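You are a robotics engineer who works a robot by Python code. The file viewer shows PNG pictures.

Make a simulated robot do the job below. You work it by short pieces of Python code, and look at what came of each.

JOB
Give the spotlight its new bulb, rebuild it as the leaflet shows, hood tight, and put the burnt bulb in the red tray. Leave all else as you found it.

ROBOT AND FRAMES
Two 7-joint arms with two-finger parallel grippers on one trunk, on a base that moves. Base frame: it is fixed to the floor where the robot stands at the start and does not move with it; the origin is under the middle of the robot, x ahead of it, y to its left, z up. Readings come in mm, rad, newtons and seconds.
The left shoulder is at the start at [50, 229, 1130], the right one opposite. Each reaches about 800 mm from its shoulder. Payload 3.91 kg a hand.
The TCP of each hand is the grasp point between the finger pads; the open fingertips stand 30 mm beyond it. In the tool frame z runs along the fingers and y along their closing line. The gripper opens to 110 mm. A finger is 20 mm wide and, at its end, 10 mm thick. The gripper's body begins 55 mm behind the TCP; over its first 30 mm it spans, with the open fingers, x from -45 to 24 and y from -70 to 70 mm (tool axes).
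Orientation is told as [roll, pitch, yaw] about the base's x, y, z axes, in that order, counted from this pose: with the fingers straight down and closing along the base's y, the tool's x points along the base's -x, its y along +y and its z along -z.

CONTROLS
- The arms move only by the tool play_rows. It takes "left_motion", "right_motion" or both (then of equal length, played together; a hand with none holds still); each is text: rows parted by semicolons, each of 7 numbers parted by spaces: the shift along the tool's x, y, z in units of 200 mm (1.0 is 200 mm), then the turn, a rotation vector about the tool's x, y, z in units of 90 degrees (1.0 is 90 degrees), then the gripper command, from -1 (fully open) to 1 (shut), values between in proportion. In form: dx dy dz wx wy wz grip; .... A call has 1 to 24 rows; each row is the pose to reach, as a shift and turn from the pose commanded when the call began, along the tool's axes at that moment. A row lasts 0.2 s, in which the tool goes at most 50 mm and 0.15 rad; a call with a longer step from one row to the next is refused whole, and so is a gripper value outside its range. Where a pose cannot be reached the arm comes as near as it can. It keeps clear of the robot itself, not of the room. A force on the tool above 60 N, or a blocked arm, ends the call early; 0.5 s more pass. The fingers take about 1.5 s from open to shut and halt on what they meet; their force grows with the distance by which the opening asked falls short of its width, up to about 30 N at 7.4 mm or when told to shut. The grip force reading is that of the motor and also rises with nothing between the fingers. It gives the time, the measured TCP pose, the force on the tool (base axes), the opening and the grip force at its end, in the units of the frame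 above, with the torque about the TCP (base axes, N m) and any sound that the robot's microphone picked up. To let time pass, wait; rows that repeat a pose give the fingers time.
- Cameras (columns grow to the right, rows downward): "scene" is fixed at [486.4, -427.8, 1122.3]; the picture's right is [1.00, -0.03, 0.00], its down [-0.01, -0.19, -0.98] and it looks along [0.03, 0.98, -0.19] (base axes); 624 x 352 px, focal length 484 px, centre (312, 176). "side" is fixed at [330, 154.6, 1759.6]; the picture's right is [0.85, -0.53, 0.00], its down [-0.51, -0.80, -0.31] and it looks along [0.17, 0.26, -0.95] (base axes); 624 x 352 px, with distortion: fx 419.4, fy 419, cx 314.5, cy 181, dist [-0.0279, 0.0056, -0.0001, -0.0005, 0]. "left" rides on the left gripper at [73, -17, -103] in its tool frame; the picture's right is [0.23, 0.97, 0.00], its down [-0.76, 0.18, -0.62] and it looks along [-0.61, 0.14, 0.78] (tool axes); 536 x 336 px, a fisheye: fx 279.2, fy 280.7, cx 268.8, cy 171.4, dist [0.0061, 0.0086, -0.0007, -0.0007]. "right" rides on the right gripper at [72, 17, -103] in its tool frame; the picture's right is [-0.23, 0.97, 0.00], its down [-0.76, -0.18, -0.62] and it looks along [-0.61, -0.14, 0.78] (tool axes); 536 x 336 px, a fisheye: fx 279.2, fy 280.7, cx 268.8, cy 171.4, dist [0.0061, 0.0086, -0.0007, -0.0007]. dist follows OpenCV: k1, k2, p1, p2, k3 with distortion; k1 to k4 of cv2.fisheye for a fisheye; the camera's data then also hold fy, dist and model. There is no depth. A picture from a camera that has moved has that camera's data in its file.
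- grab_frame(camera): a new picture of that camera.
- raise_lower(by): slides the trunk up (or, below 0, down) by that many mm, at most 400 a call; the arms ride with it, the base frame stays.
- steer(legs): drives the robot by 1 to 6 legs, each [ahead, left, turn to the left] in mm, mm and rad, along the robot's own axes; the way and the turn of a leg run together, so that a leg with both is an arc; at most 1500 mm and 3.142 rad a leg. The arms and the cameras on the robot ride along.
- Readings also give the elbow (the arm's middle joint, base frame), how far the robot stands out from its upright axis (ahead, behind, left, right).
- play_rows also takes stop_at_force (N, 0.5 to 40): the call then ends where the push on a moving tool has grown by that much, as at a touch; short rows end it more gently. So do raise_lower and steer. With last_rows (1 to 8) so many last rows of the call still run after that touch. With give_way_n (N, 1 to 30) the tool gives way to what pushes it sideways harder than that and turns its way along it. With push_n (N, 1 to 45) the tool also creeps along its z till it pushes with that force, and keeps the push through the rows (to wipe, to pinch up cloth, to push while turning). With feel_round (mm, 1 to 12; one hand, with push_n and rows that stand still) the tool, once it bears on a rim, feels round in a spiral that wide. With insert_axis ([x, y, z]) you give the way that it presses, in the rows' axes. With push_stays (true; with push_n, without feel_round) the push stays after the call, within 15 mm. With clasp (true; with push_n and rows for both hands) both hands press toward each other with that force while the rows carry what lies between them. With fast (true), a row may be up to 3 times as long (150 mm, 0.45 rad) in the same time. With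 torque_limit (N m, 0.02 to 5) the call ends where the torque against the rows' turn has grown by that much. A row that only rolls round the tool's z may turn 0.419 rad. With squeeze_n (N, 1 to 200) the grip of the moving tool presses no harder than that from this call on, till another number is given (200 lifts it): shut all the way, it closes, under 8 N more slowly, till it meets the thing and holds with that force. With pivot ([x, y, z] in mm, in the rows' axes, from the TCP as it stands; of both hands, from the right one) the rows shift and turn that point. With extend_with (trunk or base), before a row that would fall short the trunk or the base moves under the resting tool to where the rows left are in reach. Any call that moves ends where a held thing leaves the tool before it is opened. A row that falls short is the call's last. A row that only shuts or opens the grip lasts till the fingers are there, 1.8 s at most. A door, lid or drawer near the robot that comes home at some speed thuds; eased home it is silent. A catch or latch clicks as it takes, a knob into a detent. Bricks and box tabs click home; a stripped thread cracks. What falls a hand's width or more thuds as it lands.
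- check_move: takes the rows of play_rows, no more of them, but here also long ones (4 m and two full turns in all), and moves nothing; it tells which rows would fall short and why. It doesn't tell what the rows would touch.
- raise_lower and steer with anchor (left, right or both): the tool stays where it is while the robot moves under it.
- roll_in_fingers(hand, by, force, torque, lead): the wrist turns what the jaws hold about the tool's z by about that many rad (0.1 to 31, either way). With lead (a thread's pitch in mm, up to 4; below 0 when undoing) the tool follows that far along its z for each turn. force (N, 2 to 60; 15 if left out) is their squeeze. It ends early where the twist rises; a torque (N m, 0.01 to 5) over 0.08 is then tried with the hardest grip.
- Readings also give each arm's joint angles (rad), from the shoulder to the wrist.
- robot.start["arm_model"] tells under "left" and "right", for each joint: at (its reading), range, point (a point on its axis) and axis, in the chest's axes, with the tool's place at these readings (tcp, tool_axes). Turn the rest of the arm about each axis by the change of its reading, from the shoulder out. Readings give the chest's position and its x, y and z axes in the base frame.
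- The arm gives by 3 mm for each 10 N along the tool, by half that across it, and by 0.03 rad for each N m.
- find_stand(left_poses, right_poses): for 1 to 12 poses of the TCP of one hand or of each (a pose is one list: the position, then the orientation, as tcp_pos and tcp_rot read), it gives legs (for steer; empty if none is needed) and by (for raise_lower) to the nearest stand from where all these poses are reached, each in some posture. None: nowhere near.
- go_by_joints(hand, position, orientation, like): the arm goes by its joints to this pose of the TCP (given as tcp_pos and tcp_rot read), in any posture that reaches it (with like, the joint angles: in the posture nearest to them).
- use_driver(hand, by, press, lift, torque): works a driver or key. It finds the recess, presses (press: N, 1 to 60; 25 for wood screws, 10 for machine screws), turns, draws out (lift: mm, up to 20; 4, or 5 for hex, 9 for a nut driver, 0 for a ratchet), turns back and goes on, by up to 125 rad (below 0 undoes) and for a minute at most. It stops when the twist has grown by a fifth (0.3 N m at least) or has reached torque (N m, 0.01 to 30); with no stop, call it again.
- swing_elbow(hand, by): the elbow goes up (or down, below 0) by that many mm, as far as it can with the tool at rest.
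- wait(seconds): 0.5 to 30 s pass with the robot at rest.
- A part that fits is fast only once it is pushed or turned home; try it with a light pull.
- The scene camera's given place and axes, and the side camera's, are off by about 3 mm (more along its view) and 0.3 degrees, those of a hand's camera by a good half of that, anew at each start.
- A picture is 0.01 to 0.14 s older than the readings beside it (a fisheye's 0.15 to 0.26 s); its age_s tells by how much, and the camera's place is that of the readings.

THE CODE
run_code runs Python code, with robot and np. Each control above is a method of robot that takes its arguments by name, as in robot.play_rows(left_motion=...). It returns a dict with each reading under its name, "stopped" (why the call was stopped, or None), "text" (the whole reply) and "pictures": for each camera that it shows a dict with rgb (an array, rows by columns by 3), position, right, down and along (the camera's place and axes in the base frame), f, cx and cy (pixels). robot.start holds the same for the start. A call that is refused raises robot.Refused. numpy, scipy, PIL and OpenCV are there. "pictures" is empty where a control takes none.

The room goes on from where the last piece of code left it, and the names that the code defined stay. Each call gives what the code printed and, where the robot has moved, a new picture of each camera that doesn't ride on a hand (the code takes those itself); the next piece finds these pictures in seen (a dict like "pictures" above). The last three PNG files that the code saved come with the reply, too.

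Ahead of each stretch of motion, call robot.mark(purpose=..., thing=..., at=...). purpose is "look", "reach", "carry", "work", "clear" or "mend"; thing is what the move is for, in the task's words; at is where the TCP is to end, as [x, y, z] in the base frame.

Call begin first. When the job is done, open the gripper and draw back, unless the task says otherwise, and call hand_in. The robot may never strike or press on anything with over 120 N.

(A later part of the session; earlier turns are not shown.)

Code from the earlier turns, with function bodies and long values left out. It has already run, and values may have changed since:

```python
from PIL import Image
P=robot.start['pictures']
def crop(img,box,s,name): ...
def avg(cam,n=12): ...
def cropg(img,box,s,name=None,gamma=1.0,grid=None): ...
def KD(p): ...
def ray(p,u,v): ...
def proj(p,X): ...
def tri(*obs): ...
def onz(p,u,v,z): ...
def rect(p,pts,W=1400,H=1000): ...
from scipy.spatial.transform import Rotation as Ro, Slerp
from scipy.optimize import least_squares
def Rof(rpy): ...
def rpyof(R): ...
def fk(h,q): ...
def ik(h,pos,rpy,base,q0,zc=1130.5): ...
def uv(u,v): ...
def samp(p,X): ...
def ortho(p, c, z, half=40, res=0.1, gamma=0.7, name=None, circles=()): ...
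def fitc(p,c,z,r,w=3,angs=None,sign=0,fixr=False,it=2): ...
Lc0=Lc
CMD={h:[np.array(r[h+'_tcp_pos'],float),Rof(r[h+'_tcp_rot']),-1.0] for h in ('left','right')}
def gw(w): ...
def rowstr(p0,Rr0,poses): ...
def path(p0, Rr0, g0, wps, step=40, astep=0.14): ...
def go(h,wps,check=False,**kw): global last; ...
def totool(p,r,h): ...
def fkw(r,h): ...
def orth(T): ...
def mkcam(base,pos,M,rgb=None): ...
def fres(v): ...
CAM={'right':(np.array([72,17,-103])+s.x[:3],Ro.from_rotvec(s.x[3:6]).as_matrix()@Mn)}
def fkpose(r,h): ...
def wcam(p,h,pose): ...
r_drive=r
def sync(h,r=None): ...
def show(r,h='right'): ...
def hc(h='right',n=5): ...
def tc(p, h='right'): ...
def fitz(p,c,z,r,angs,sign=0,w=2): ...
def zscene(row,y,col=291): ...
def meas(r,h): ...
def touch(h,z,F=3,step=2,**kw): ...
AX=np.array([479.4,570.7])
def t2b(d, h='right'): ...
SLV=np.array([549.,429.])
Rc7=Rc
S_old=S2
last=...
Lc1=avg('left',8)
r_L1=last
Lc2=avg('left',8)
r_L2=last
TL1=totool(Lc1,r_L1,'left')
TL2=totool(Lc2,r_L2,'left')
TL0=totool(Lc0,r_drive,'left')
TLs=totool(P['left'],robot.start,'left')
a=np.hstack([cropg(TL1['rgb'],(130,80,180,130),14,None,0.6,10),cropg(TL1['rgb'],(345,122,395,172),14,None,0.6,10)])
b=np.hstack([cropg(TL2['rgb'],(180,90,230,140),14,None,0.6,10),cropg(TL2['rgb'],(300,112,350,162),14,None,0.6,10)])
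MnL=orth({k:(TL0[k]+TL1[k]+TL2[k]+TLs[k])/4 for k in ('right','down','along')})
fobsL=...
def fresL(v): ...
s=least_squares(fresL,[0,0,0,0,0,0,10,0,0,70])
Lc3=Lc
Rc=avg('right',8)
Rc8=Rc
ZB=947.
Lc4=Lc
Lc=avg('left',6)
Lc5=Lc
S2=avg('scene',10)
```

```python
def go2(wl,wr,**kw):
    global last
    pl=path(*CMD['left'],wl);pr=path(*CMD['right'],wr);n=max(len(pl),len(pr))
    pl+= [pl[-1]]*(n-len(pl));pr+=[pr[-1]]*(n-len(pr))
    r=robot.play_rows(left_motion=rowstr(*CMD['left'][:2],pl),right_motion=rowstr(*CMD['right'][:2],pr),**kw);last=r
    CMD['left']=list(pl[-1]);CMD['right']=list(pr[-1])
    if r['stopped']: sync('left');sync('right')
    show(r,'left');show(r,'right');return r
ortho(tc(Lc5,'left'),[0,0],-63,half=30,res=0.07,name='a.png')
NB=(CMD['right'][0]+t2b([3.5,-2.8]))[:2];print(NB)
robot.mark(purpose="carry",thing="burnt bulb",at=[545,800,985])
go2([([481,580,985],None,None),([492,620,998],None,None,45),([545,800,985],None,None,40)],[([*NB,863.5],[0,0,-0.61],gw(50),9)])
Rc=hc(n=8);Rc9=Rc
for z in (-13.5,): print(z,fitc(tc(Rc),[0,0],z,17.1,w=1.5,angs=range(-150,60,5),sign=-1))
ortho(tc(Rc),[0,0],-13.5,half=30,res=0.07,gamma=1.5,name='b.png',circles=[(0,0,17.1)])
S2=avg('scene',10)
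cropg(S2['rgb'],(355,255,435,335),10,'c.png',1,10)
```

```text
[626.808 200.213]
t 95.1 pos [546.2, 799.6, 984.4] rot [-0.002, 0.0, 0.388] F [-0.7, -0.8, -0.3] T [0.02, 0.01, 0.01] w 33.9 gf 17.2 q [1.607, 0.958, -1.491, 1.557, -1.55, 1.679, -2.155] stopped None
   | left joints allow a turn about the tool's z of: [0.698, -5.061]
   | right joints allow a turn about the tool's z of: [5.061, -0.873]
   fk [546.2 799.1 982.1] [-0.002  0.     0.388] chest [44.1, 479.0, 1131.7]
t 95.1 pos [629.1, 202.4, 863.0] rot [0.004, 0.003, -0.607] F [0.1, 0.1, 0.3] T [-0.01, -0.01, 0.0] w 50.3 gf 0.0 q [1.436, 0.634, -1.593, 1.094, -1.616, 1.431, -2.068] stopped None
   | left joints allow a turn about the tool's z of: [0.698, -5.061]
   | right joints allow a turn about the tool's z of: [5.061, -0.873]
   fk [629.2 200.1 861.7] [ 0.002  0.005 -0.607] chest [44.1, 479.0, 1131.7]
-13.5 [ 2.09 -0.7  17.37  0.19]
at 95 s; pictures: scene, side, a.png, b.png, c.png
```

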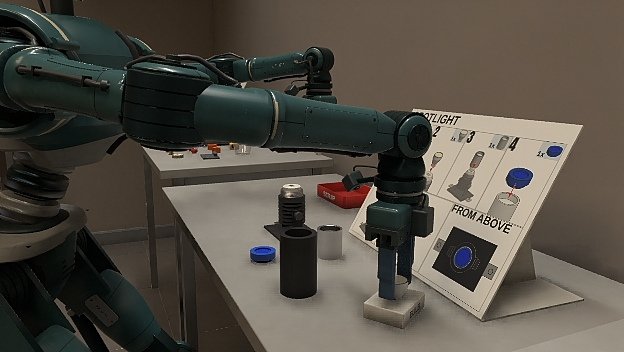

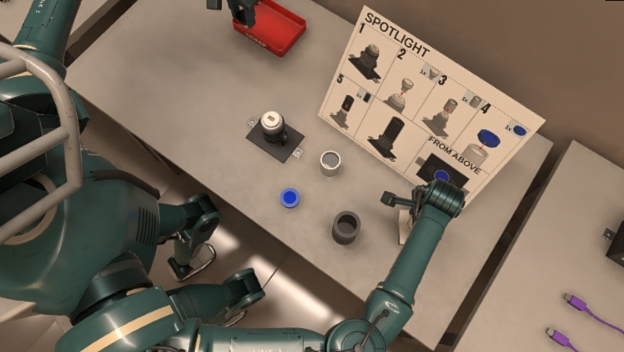

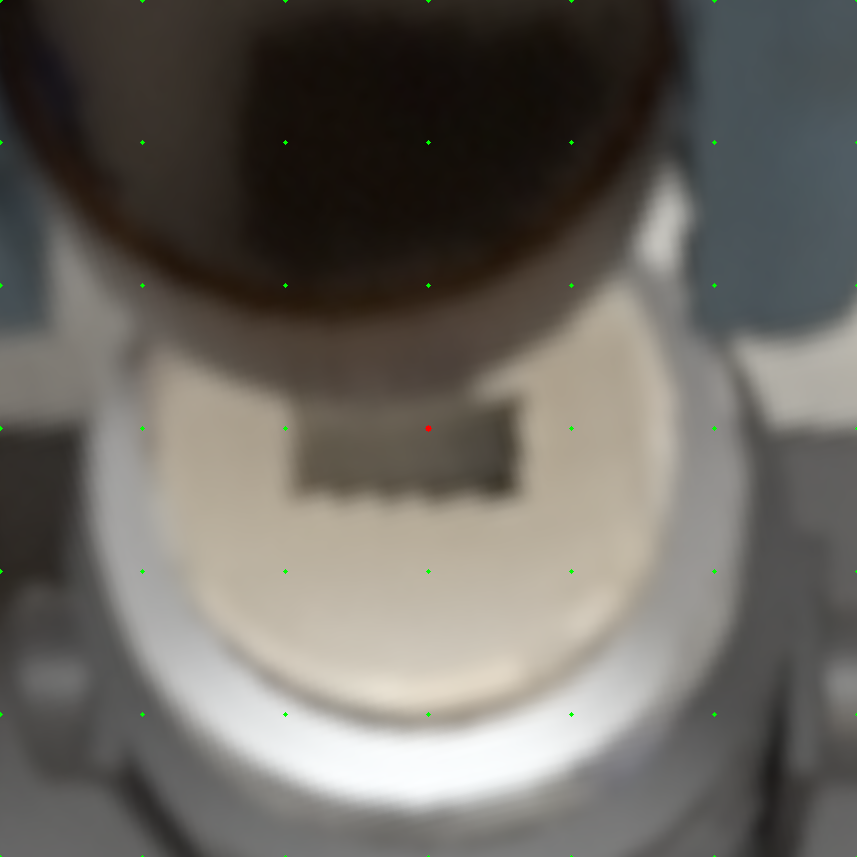

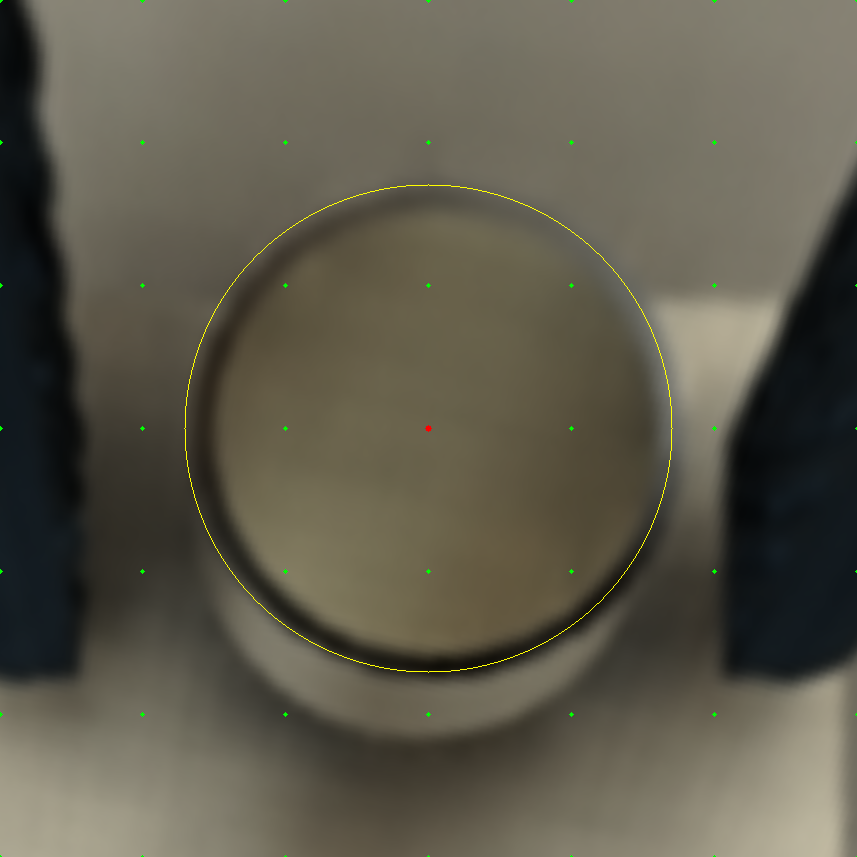

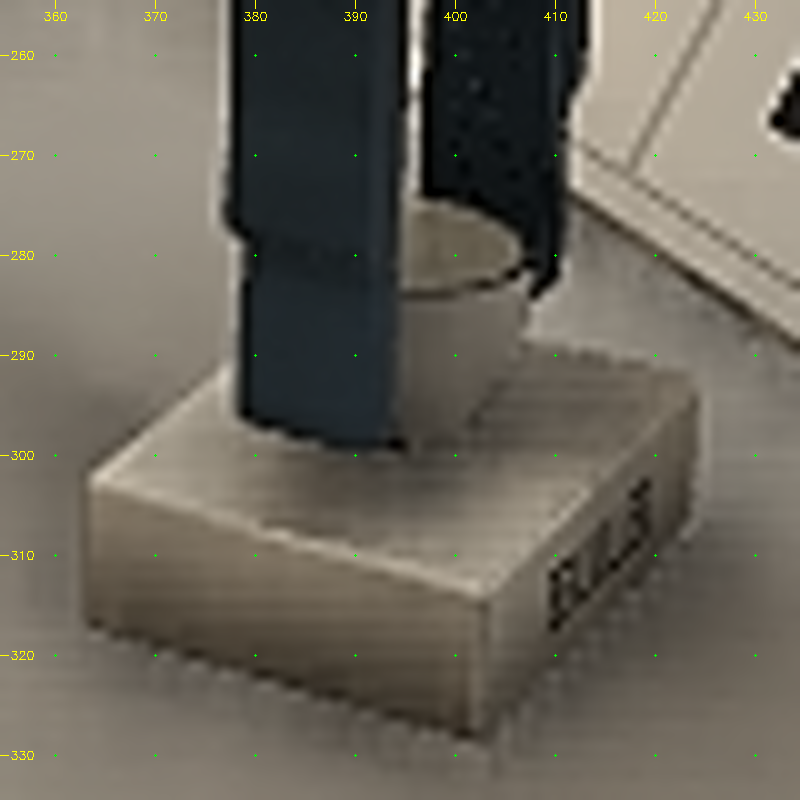

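```python
robot.mark(purpose="reach",thing="new bulb",at=[*NB,863.5])
go('right',[([*NB,863.5],None,1)],squeeze_n=22)
Rc10=hc(n=8)
robot.mark(purpose="carry",thing="new bulb",at=[*AX,947])
r=go('right',[([*NB,893.5],None,None,3.75)],stop_at_force=15)
Rc11=hc(n=8)
a=[ortho(tc(p),[0,0],-13.5,half=30,res=0.08,gamma=1.2,circles=[(0,0,17.1)]) for p in (Rc10,Rc11)]
Image.fromarray(np.hstack(a)).save('a.png')
ortho(tc(Rc11),[0,0],-72,half=45,res=0.1,gamma=1.2,name='b.png')
S2=avg('scene',10)
cropg(S2['rgb'],(355,240,435,330),11,'c.png',1,10)
```

```text
t 96.4 pos [629.1, 202.4, 863.0] rot [0.004, 0.005, -0.607] F [0.3, 0.3, -0.5] T [0.0, 0.0, -0.01] w 33.9 gf 17.8 q [1.436, 0.634, -1.593, 1.096, -1.616, 1.431, -2.068] stopped None
   | left_mean force: [0.01, -0.28, -0.12]
   | right_mean force: [-0.19, 0.15, 0.05]
   | right joints allow a turn about the tool's z of: [5.061, -0.873]
   fk [629.  200.7 861.7] [ 0.002  0.005 -0.605] chest [44.1, 479.2, 1131.7]
t 98.5 pos [628.4, 201.3, 895.7] rot [0.004, 0.005, -0.607] F [0.6, 0.5, -0.9] T [-0.01, 0.0, -0.02] w 33.9 gf 17.2 q [1.485, 0.649, -1.578, 1.122, -1.6, 1.489, -2.059] stopped None
   | right joints allow a turn about the tool's z of: [5.061, -0.873]
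   fk [628.5 200.2 892.4] [ 0.002  0.007 -0.605] chest [44.2, 479.2, 1131.7]
at 99 s; pictures: scene, side, a.png, b.png, c.png
```

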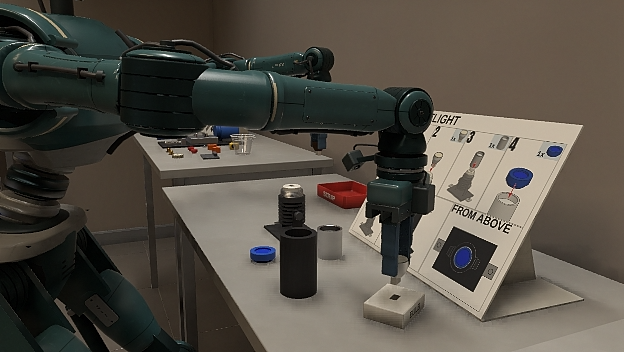

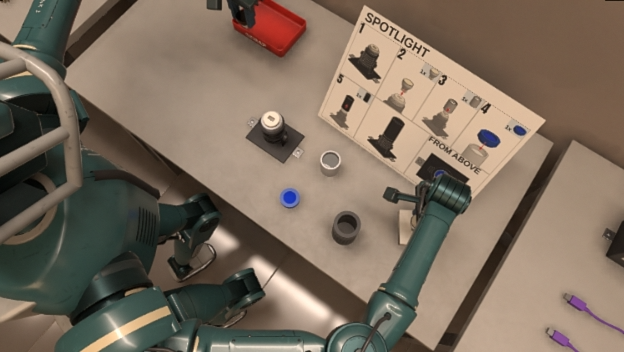

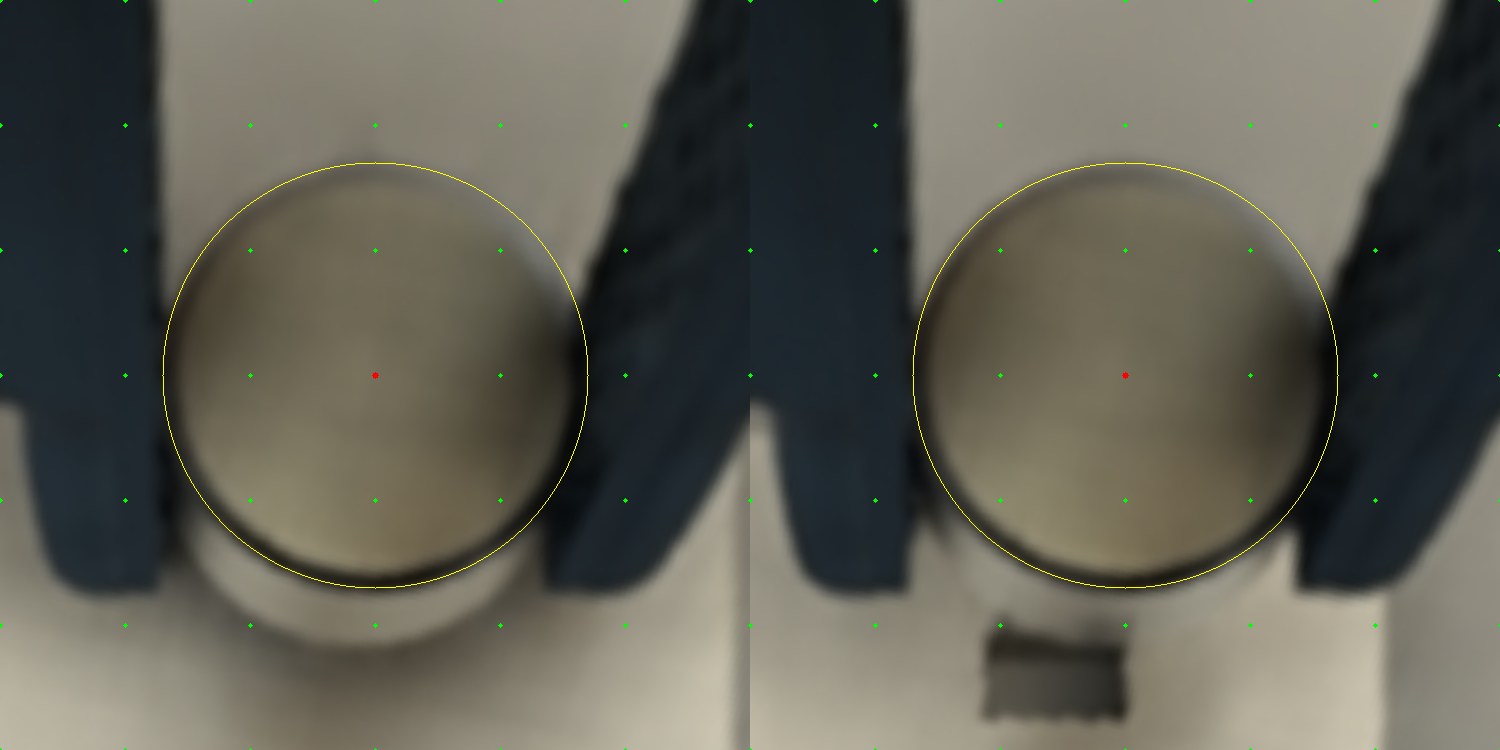

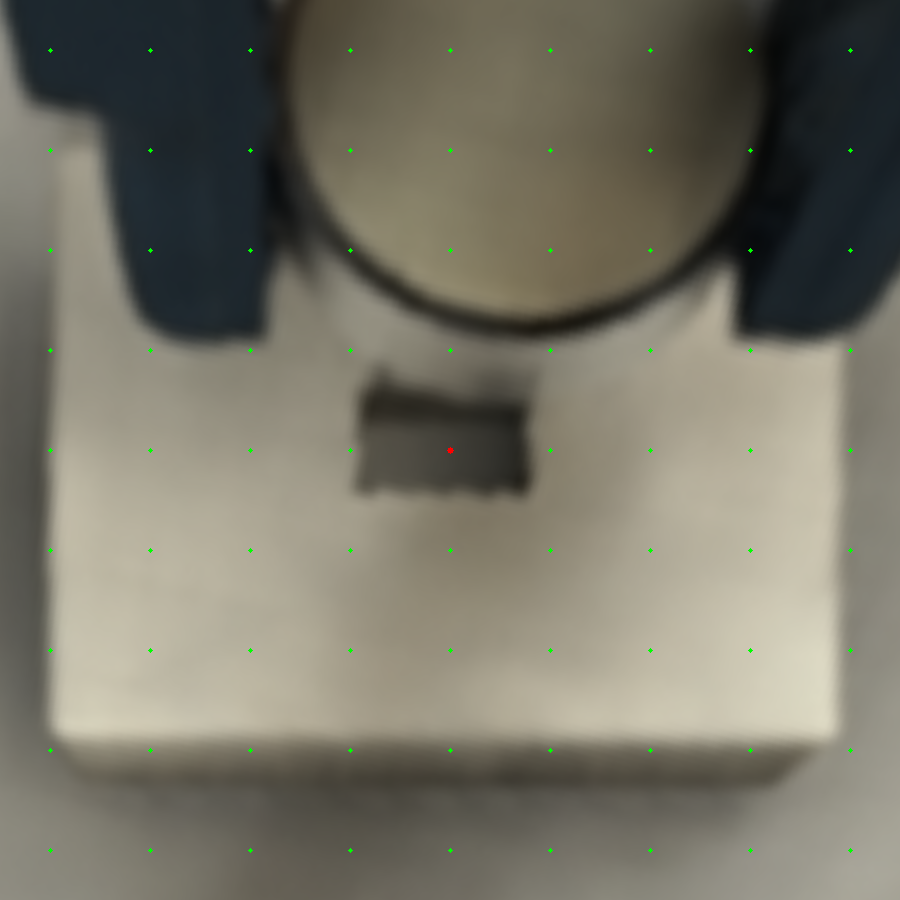

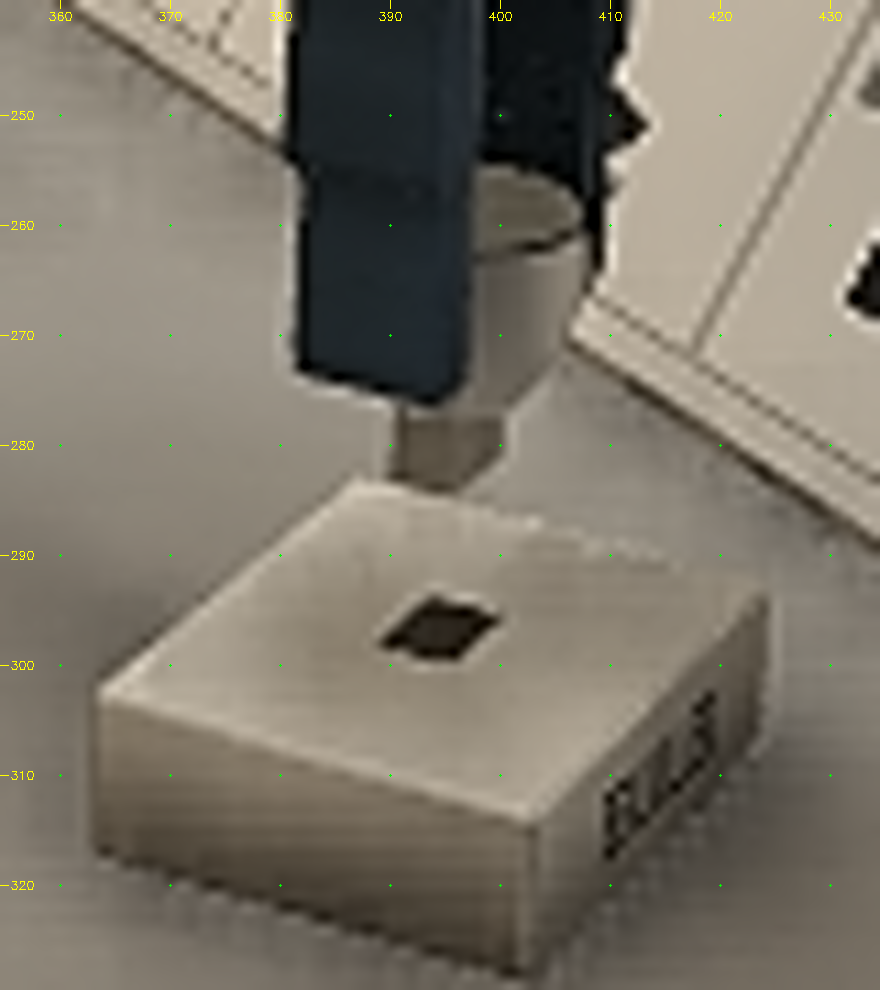

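```python
print([onz(S2,*p,823) for p in [(388.7,298.7),(395.5,299.7),(400.3,295.7),(393.8,293.7)]])
go('right',[([615,235,935],[0,0,-0.5],None,30),([585,310,972],[0,0,-0.25],None,45),([500,520,985],[0,0,0.33],None,46),([*AX,978],[0,0,0.386],None,28),([*AX,968],None,None,5),([*AX,968],None,None)])
Rc12=hc(n=8)
a=[ortho(tc(Rc12),[0,0],-62,half=30,res=0.075),ortho(tc(Lc5,'left'),[0,0],-62,half=30,res=0.075)]
Image.fromarray(np.hstack(a)).save('a.png')
a=[ortho(p,[0,0],-13.5,half=30,res=0.08,gamma=g,circles=[(0,0,17.1)]) for p,g in ((tc(Rc12),1.2),(tc(Lc4,'left'),0.6))]
Image.fromarray(np.hstack(a)).save('b.png')
S2=avg('scene',10)
Image.fromarray(np.hstack([cropg(S2['rgb'],(270,150,315,200),18,None,0.7,10),ortho(tc(Rc12),[0,0],-164,half=90,res=0.2)])).save('c.png')
```

```text
[array([613. , 199.3, 823. ]), array([621.9, 195.9, 823. ]), array([631.3, 208.4, 823. ]), array([623.3, 215.2, 823. ])]
t 101.6 pos [479.1, 571.0, 969.6] rot [0.0, 0.003, 0.389] F [-0.3, -0.5, -0.6] T [-0.01, 0.01, 0.04] w 33.9 gf 17.8 q [1.621, -0.028, -1.541, 1.351, -1.527, 1.609, -2.149] stopped None
   | right joints allow a turn about the tool's z of: [5.585, -0.698]
   fk [480.2 570.6 968.8] [0.001 0.001 0.391] chest [44.2, 479.7, 1131.2]
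at 102 s; pictures: scene, side, a.png, b.png, c.png
```

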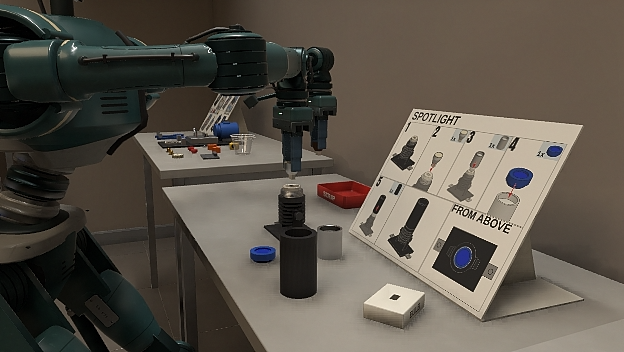

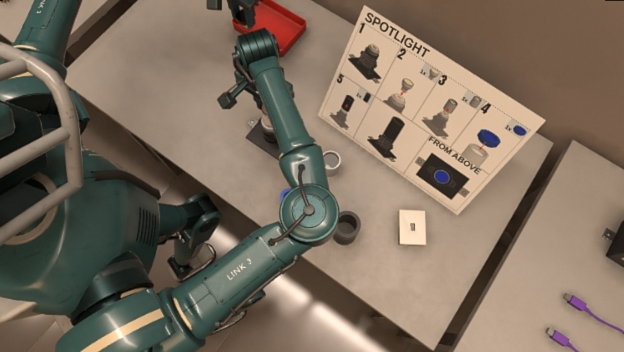

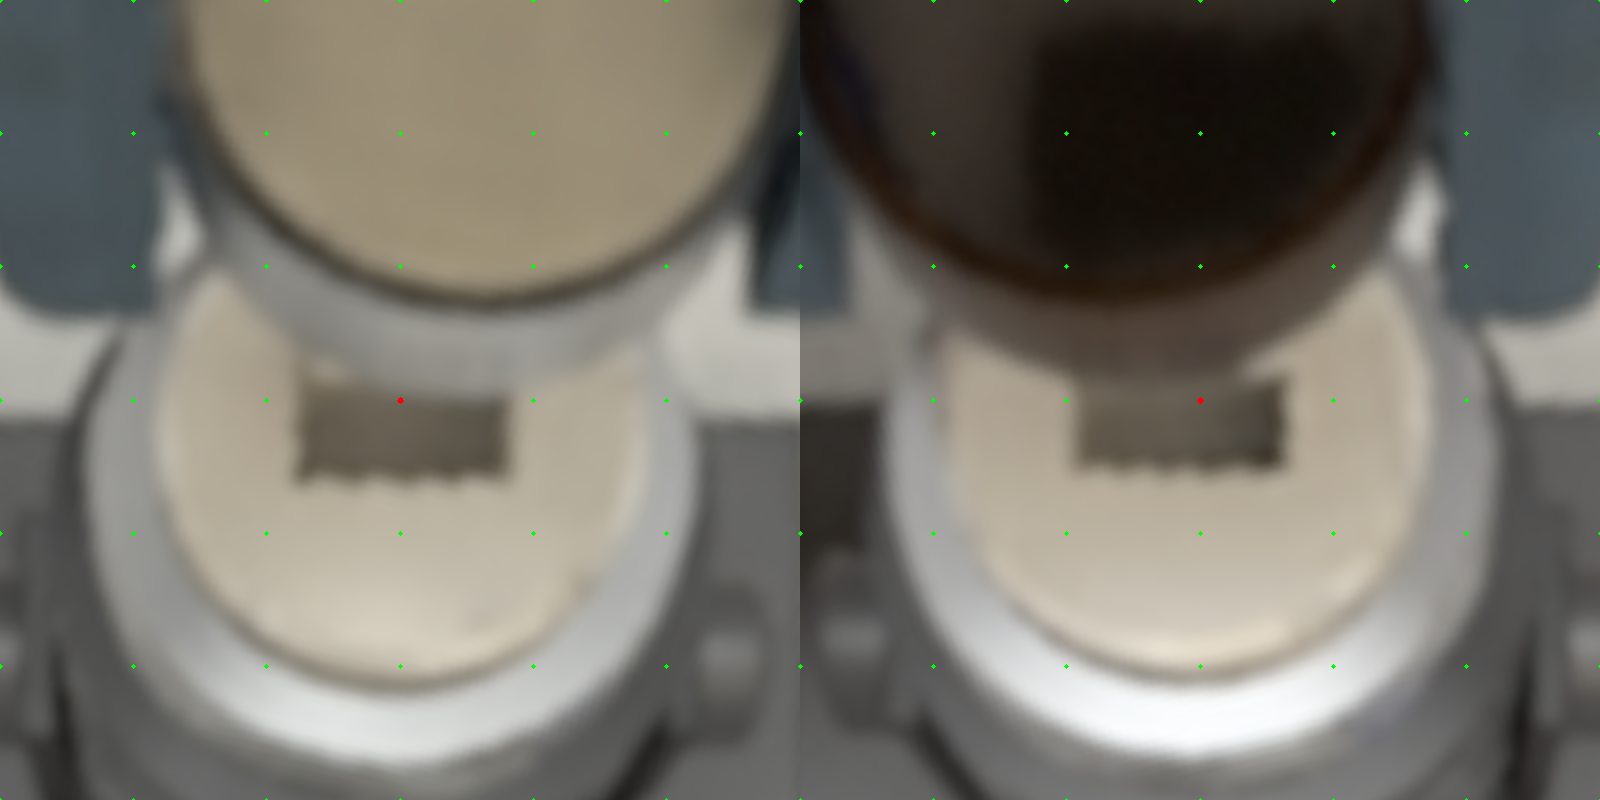

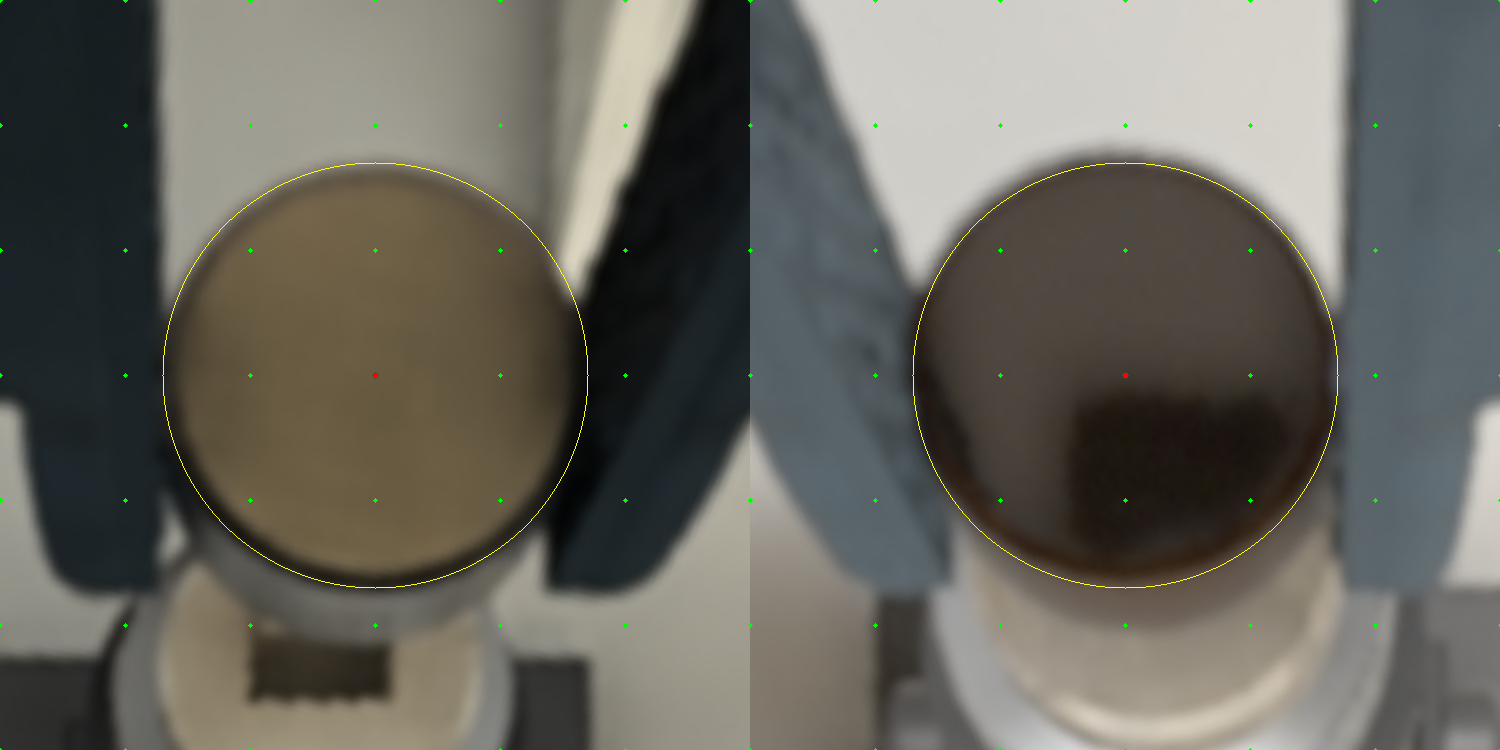

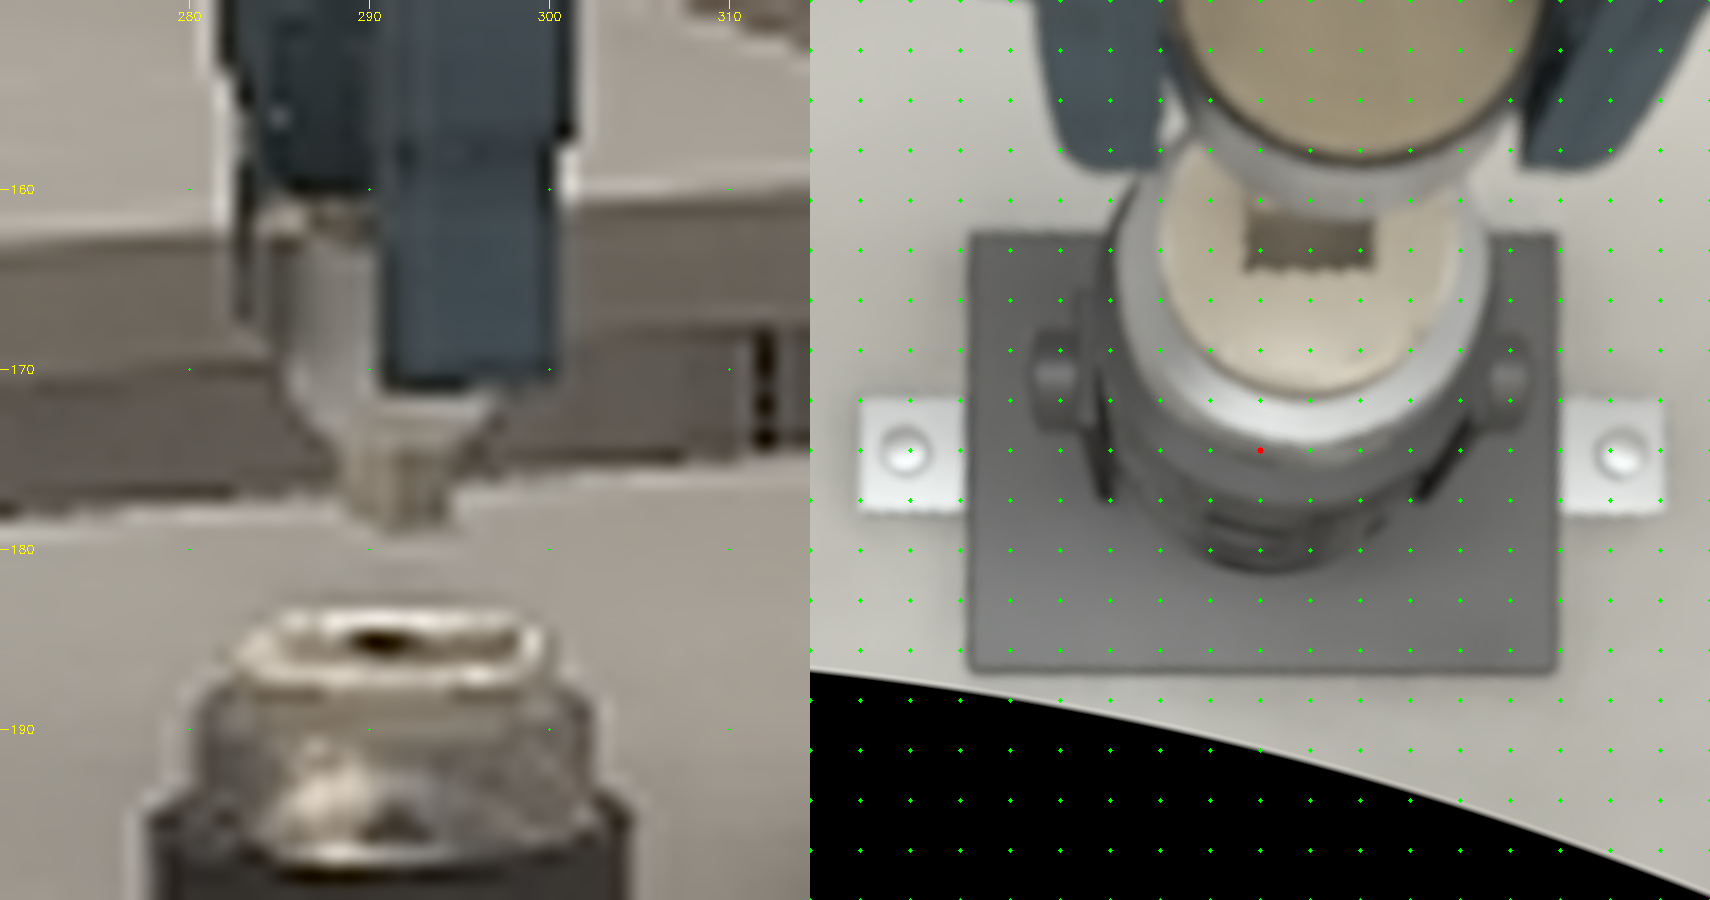

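```python
CMD['right'][0]=np.array([*AX,969.])-t2b([-0.7,-0.2])
robot.mark(purpose="work",thing="new bulb",at=[*AX,947])
keep=CMD['right'][1].copy()
r=go('right',[([*AX,961],None,None,4),([*AX,941],None,None,1.5)],stop_at_force=7)
if r['stopped']: CMD['right']=[np.array([*AX,meas(r,'right')[0][2]]),keep,1]
Rc13=hc(n=8)
a=[ortho(p,[0,0],-13.5,half=35,res=0.09,gamma=g,circles=[(0,0,17.1)]) for p,g in ((tc(Rc13),0.9),(tc(Lc4,'left'),0.6))]
Image.fromarray(np.hstack(a)).save('b.png')
S2=avg('scene',10)
Image.fromarray(np.hstack([cropg(p['rgb'],(270,155,315,205),18,None,0.7,10) for p in (S2,S_old)])).save('c.png')
```

```text
t 105.5 pos [478.6, 569.4, 947.2] rot [0.0, 0.003, 0.389] F [0.8, 0.0, 0.2] T [-0.03, 0.01, -0.02] w 33.9 gf 17.3 q [1.587, -0.024, -1.569, 1.358, -1.555, 1.576, -2.145] stopped stopped in row 17 (right hand): the force on the tool changed by as much as was asked; the commanded pose now lies on the row's line, as far along as the tool got
   | right joints allow a turn about the tool's z of: [5.061, -0.698]
   | heard: snap
   | stopped in row 17 (right hand): the force on the tool changed by as much as was asked; the commanded pose now lies on the row's line, as far along as the tool got
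   fk [480.4 569.5 947.1] [-0.     0.     0.388] chest [44.2, 479.7, 1131.2]
at 106 s; pictures: scene, side, b.png, c.png
```

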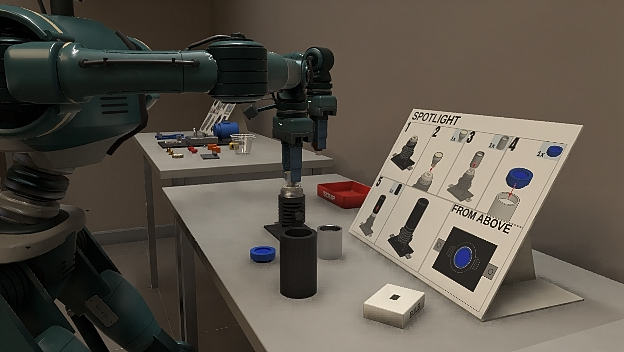

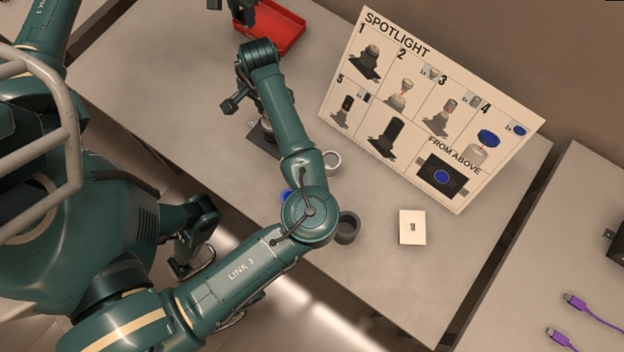

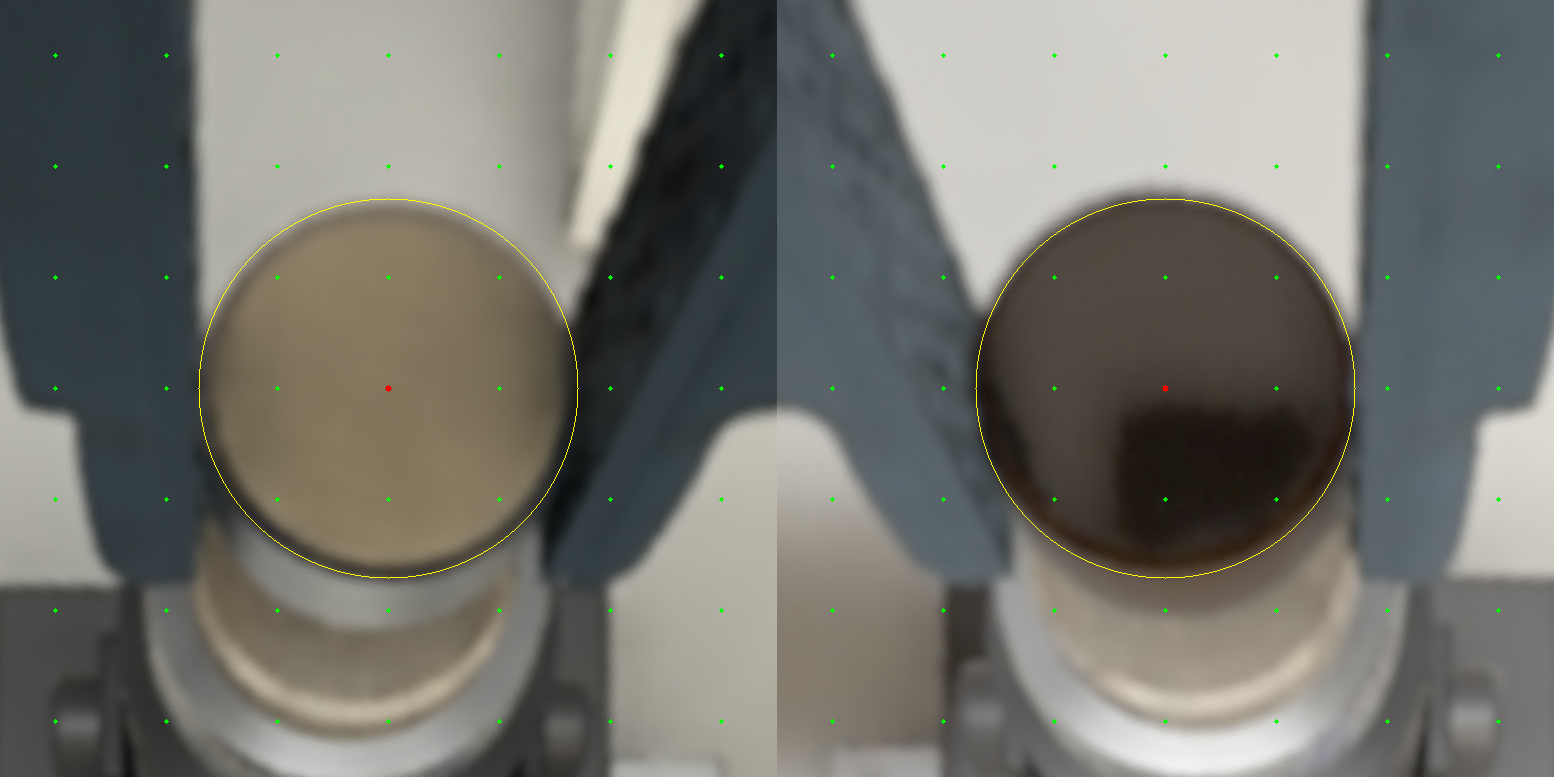

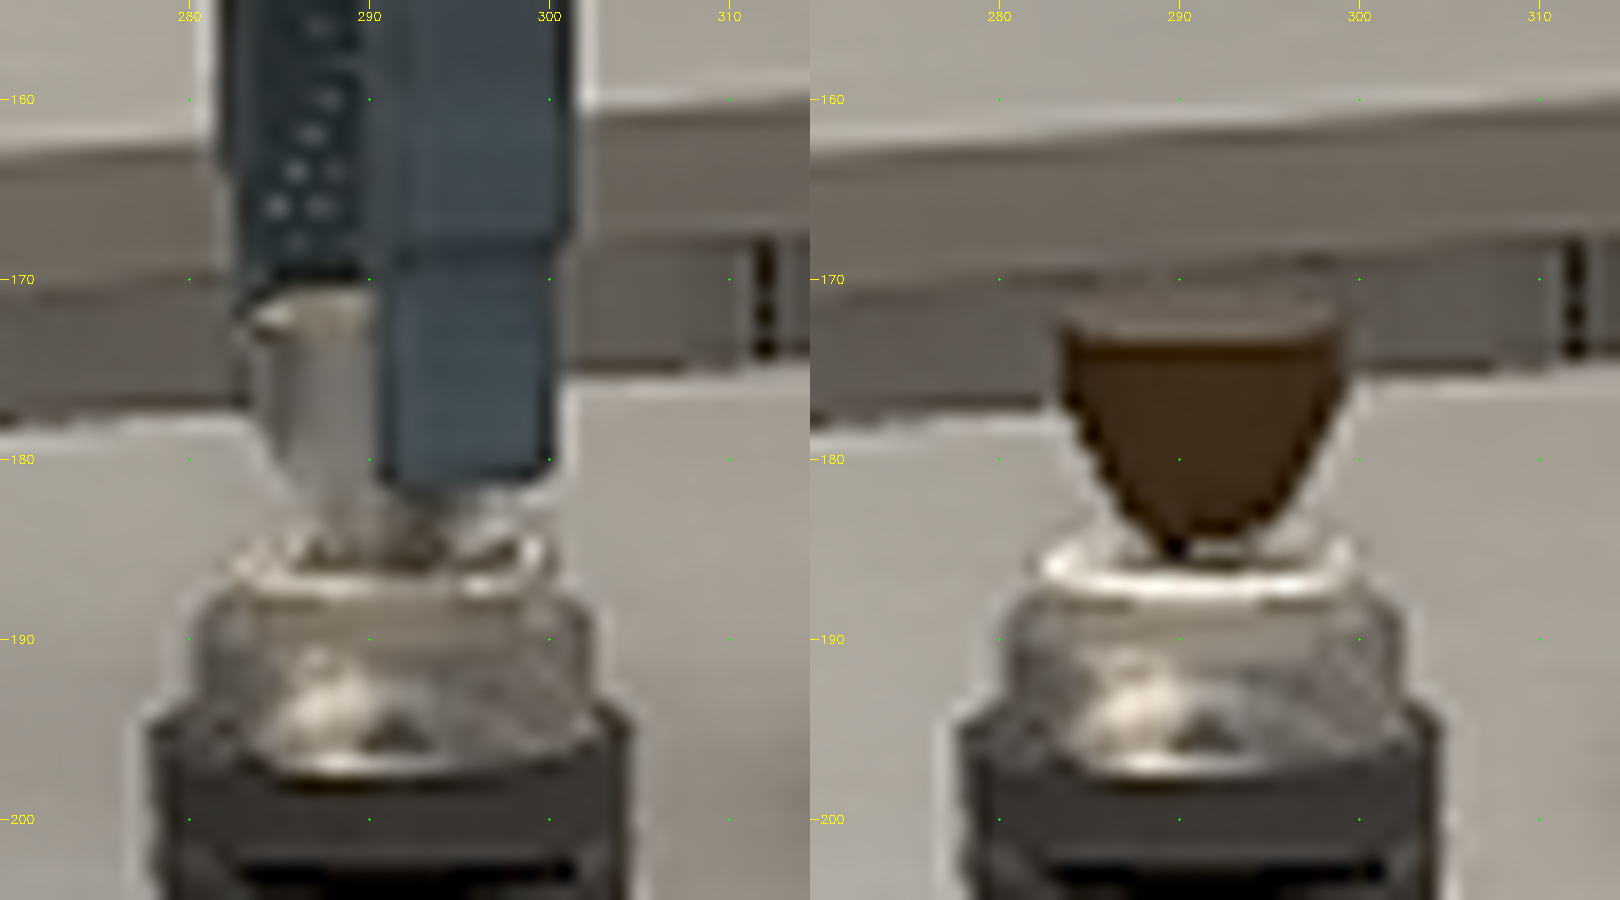

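```python
z=CMD['right'][0][2]
r=go('right',[([*AX,z+0.8],None,None,0.4)]+[([*AX,z+0.8],None,None)]*3)
```

```text
t 106.6 pos [478.7, 569.4, 947.2] rot [0.0, 0.004, 0.389] F [-3.1, -1.4, -2.5] T [0.0, 0.02, -0.04] w 33.9 gf 17.4 q [1.587, -0.024, -1.569, 1.356, -1.553, 1.578, -2.147] stopped None
   | left_mean force: [0.12, -0.06, 0.09]
   | right_mean force: [-2.13, -0.5, -1.85]
   | right joints allow a turn about the tool's z of: [5.061, -0.698]
   fk [480.6 569.1 947.1] [-0.001  0.003  0.388] chest [44.1, 479.7, 1131.2]
at 107 s; pictures: scene, side
```

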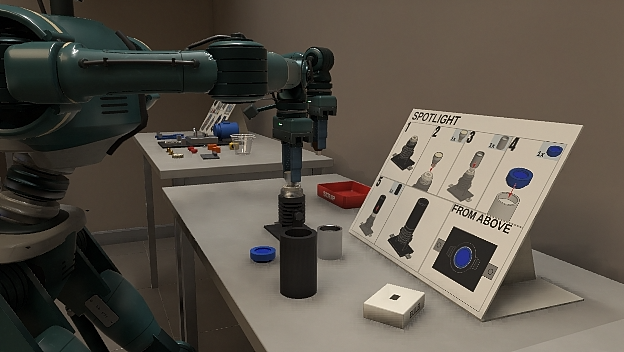

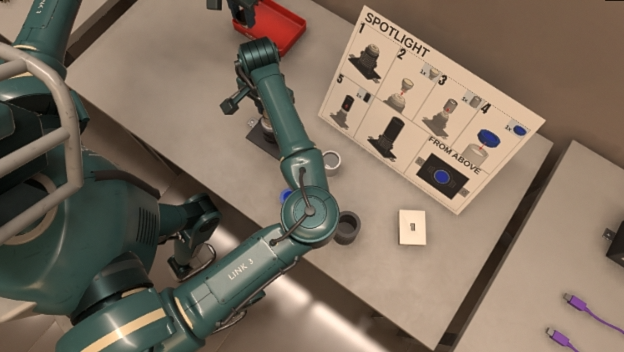

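```python
robot.mark(purpose="clear",thing="new bulb",at=[*AX,985])
go('right',[([*AX,z+0.8],None,gw(62)),([*AX,982],None,None,18)])
Rc14=hc(n=6)
a=ortho(tc(Rc14),[0,0],-49,half=40,res=0.1,gamma=1.0,circles=[(0,0,17.1)])
robot.mark(purpose="reach",thing="sleeve",at=[*SLV,854])
SLV=np.array([550.,429.])
go('right',[([495,540,984],None,None),([535,460,945],None,None,49),([*SLV,905],None,None,27),([*SLV,900],None,None)])
Rc15=hc(n=6)
b=ortho(tc(Rc15),[0,0],-47.5,half=40,res=0.1,gamma=1.0,circles=[(0,0,19),(0,0,23)])
print(fitc(tc(Rc15),[0,0],-47.5,19.0,w=2.5,angs=range(-90,70,5),sign=1))
Image.fromarray(np.hstack([a,b])).save('b.png')
S2=avg('scene',10);S_new=S2
Image.fromarray(np.hstack([cropg(p['rgb'],(270,155,315,205),18,None,0.7,10) for p in (S2,S_old)])).save('c.png')
```

```text
t 108.1 pos [478.9, 571.6, 980.9] rot [0.0, 0.004, 0.389] F [0.8, -0.5, -0.5] T [-0.01, 0.01, -0.01] w 62.0 gf 0.0 q [1.641, -0.031, -1.525, 1.344, -1.51, 1.628, -2.15] stopped None
   | right joints allow a turn about the tool's z of: [5.585, -0.698]
   fk [480.1 571.1 981.5] [0.002 0.001 0.39 ] chest [44.2, 479.7, 1131.2]
t 109.8 pos [548.8, 428.3, 898.7] rot [0.002, 0.003, 0.389] F [0.1, 0.8, -0.1] T [-0.02, 0.0, 0.0] w 62.0 gf 0.0 q [1.503, 0.326, -1.607, 1.414, -1.623, 1.503, -2.438] stopped None
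   | right joints allow a turn about the tool's z of: [5.411, -0.524]
   fk [550.4 427.6 898. ] [0.002 0.001 0.39 ] chest [44.2, 479.6, 1131.2]
[ 2.79  0.87 20.18  0.29]
at 110 s; pictures: scene, side, b.png, c.png
```

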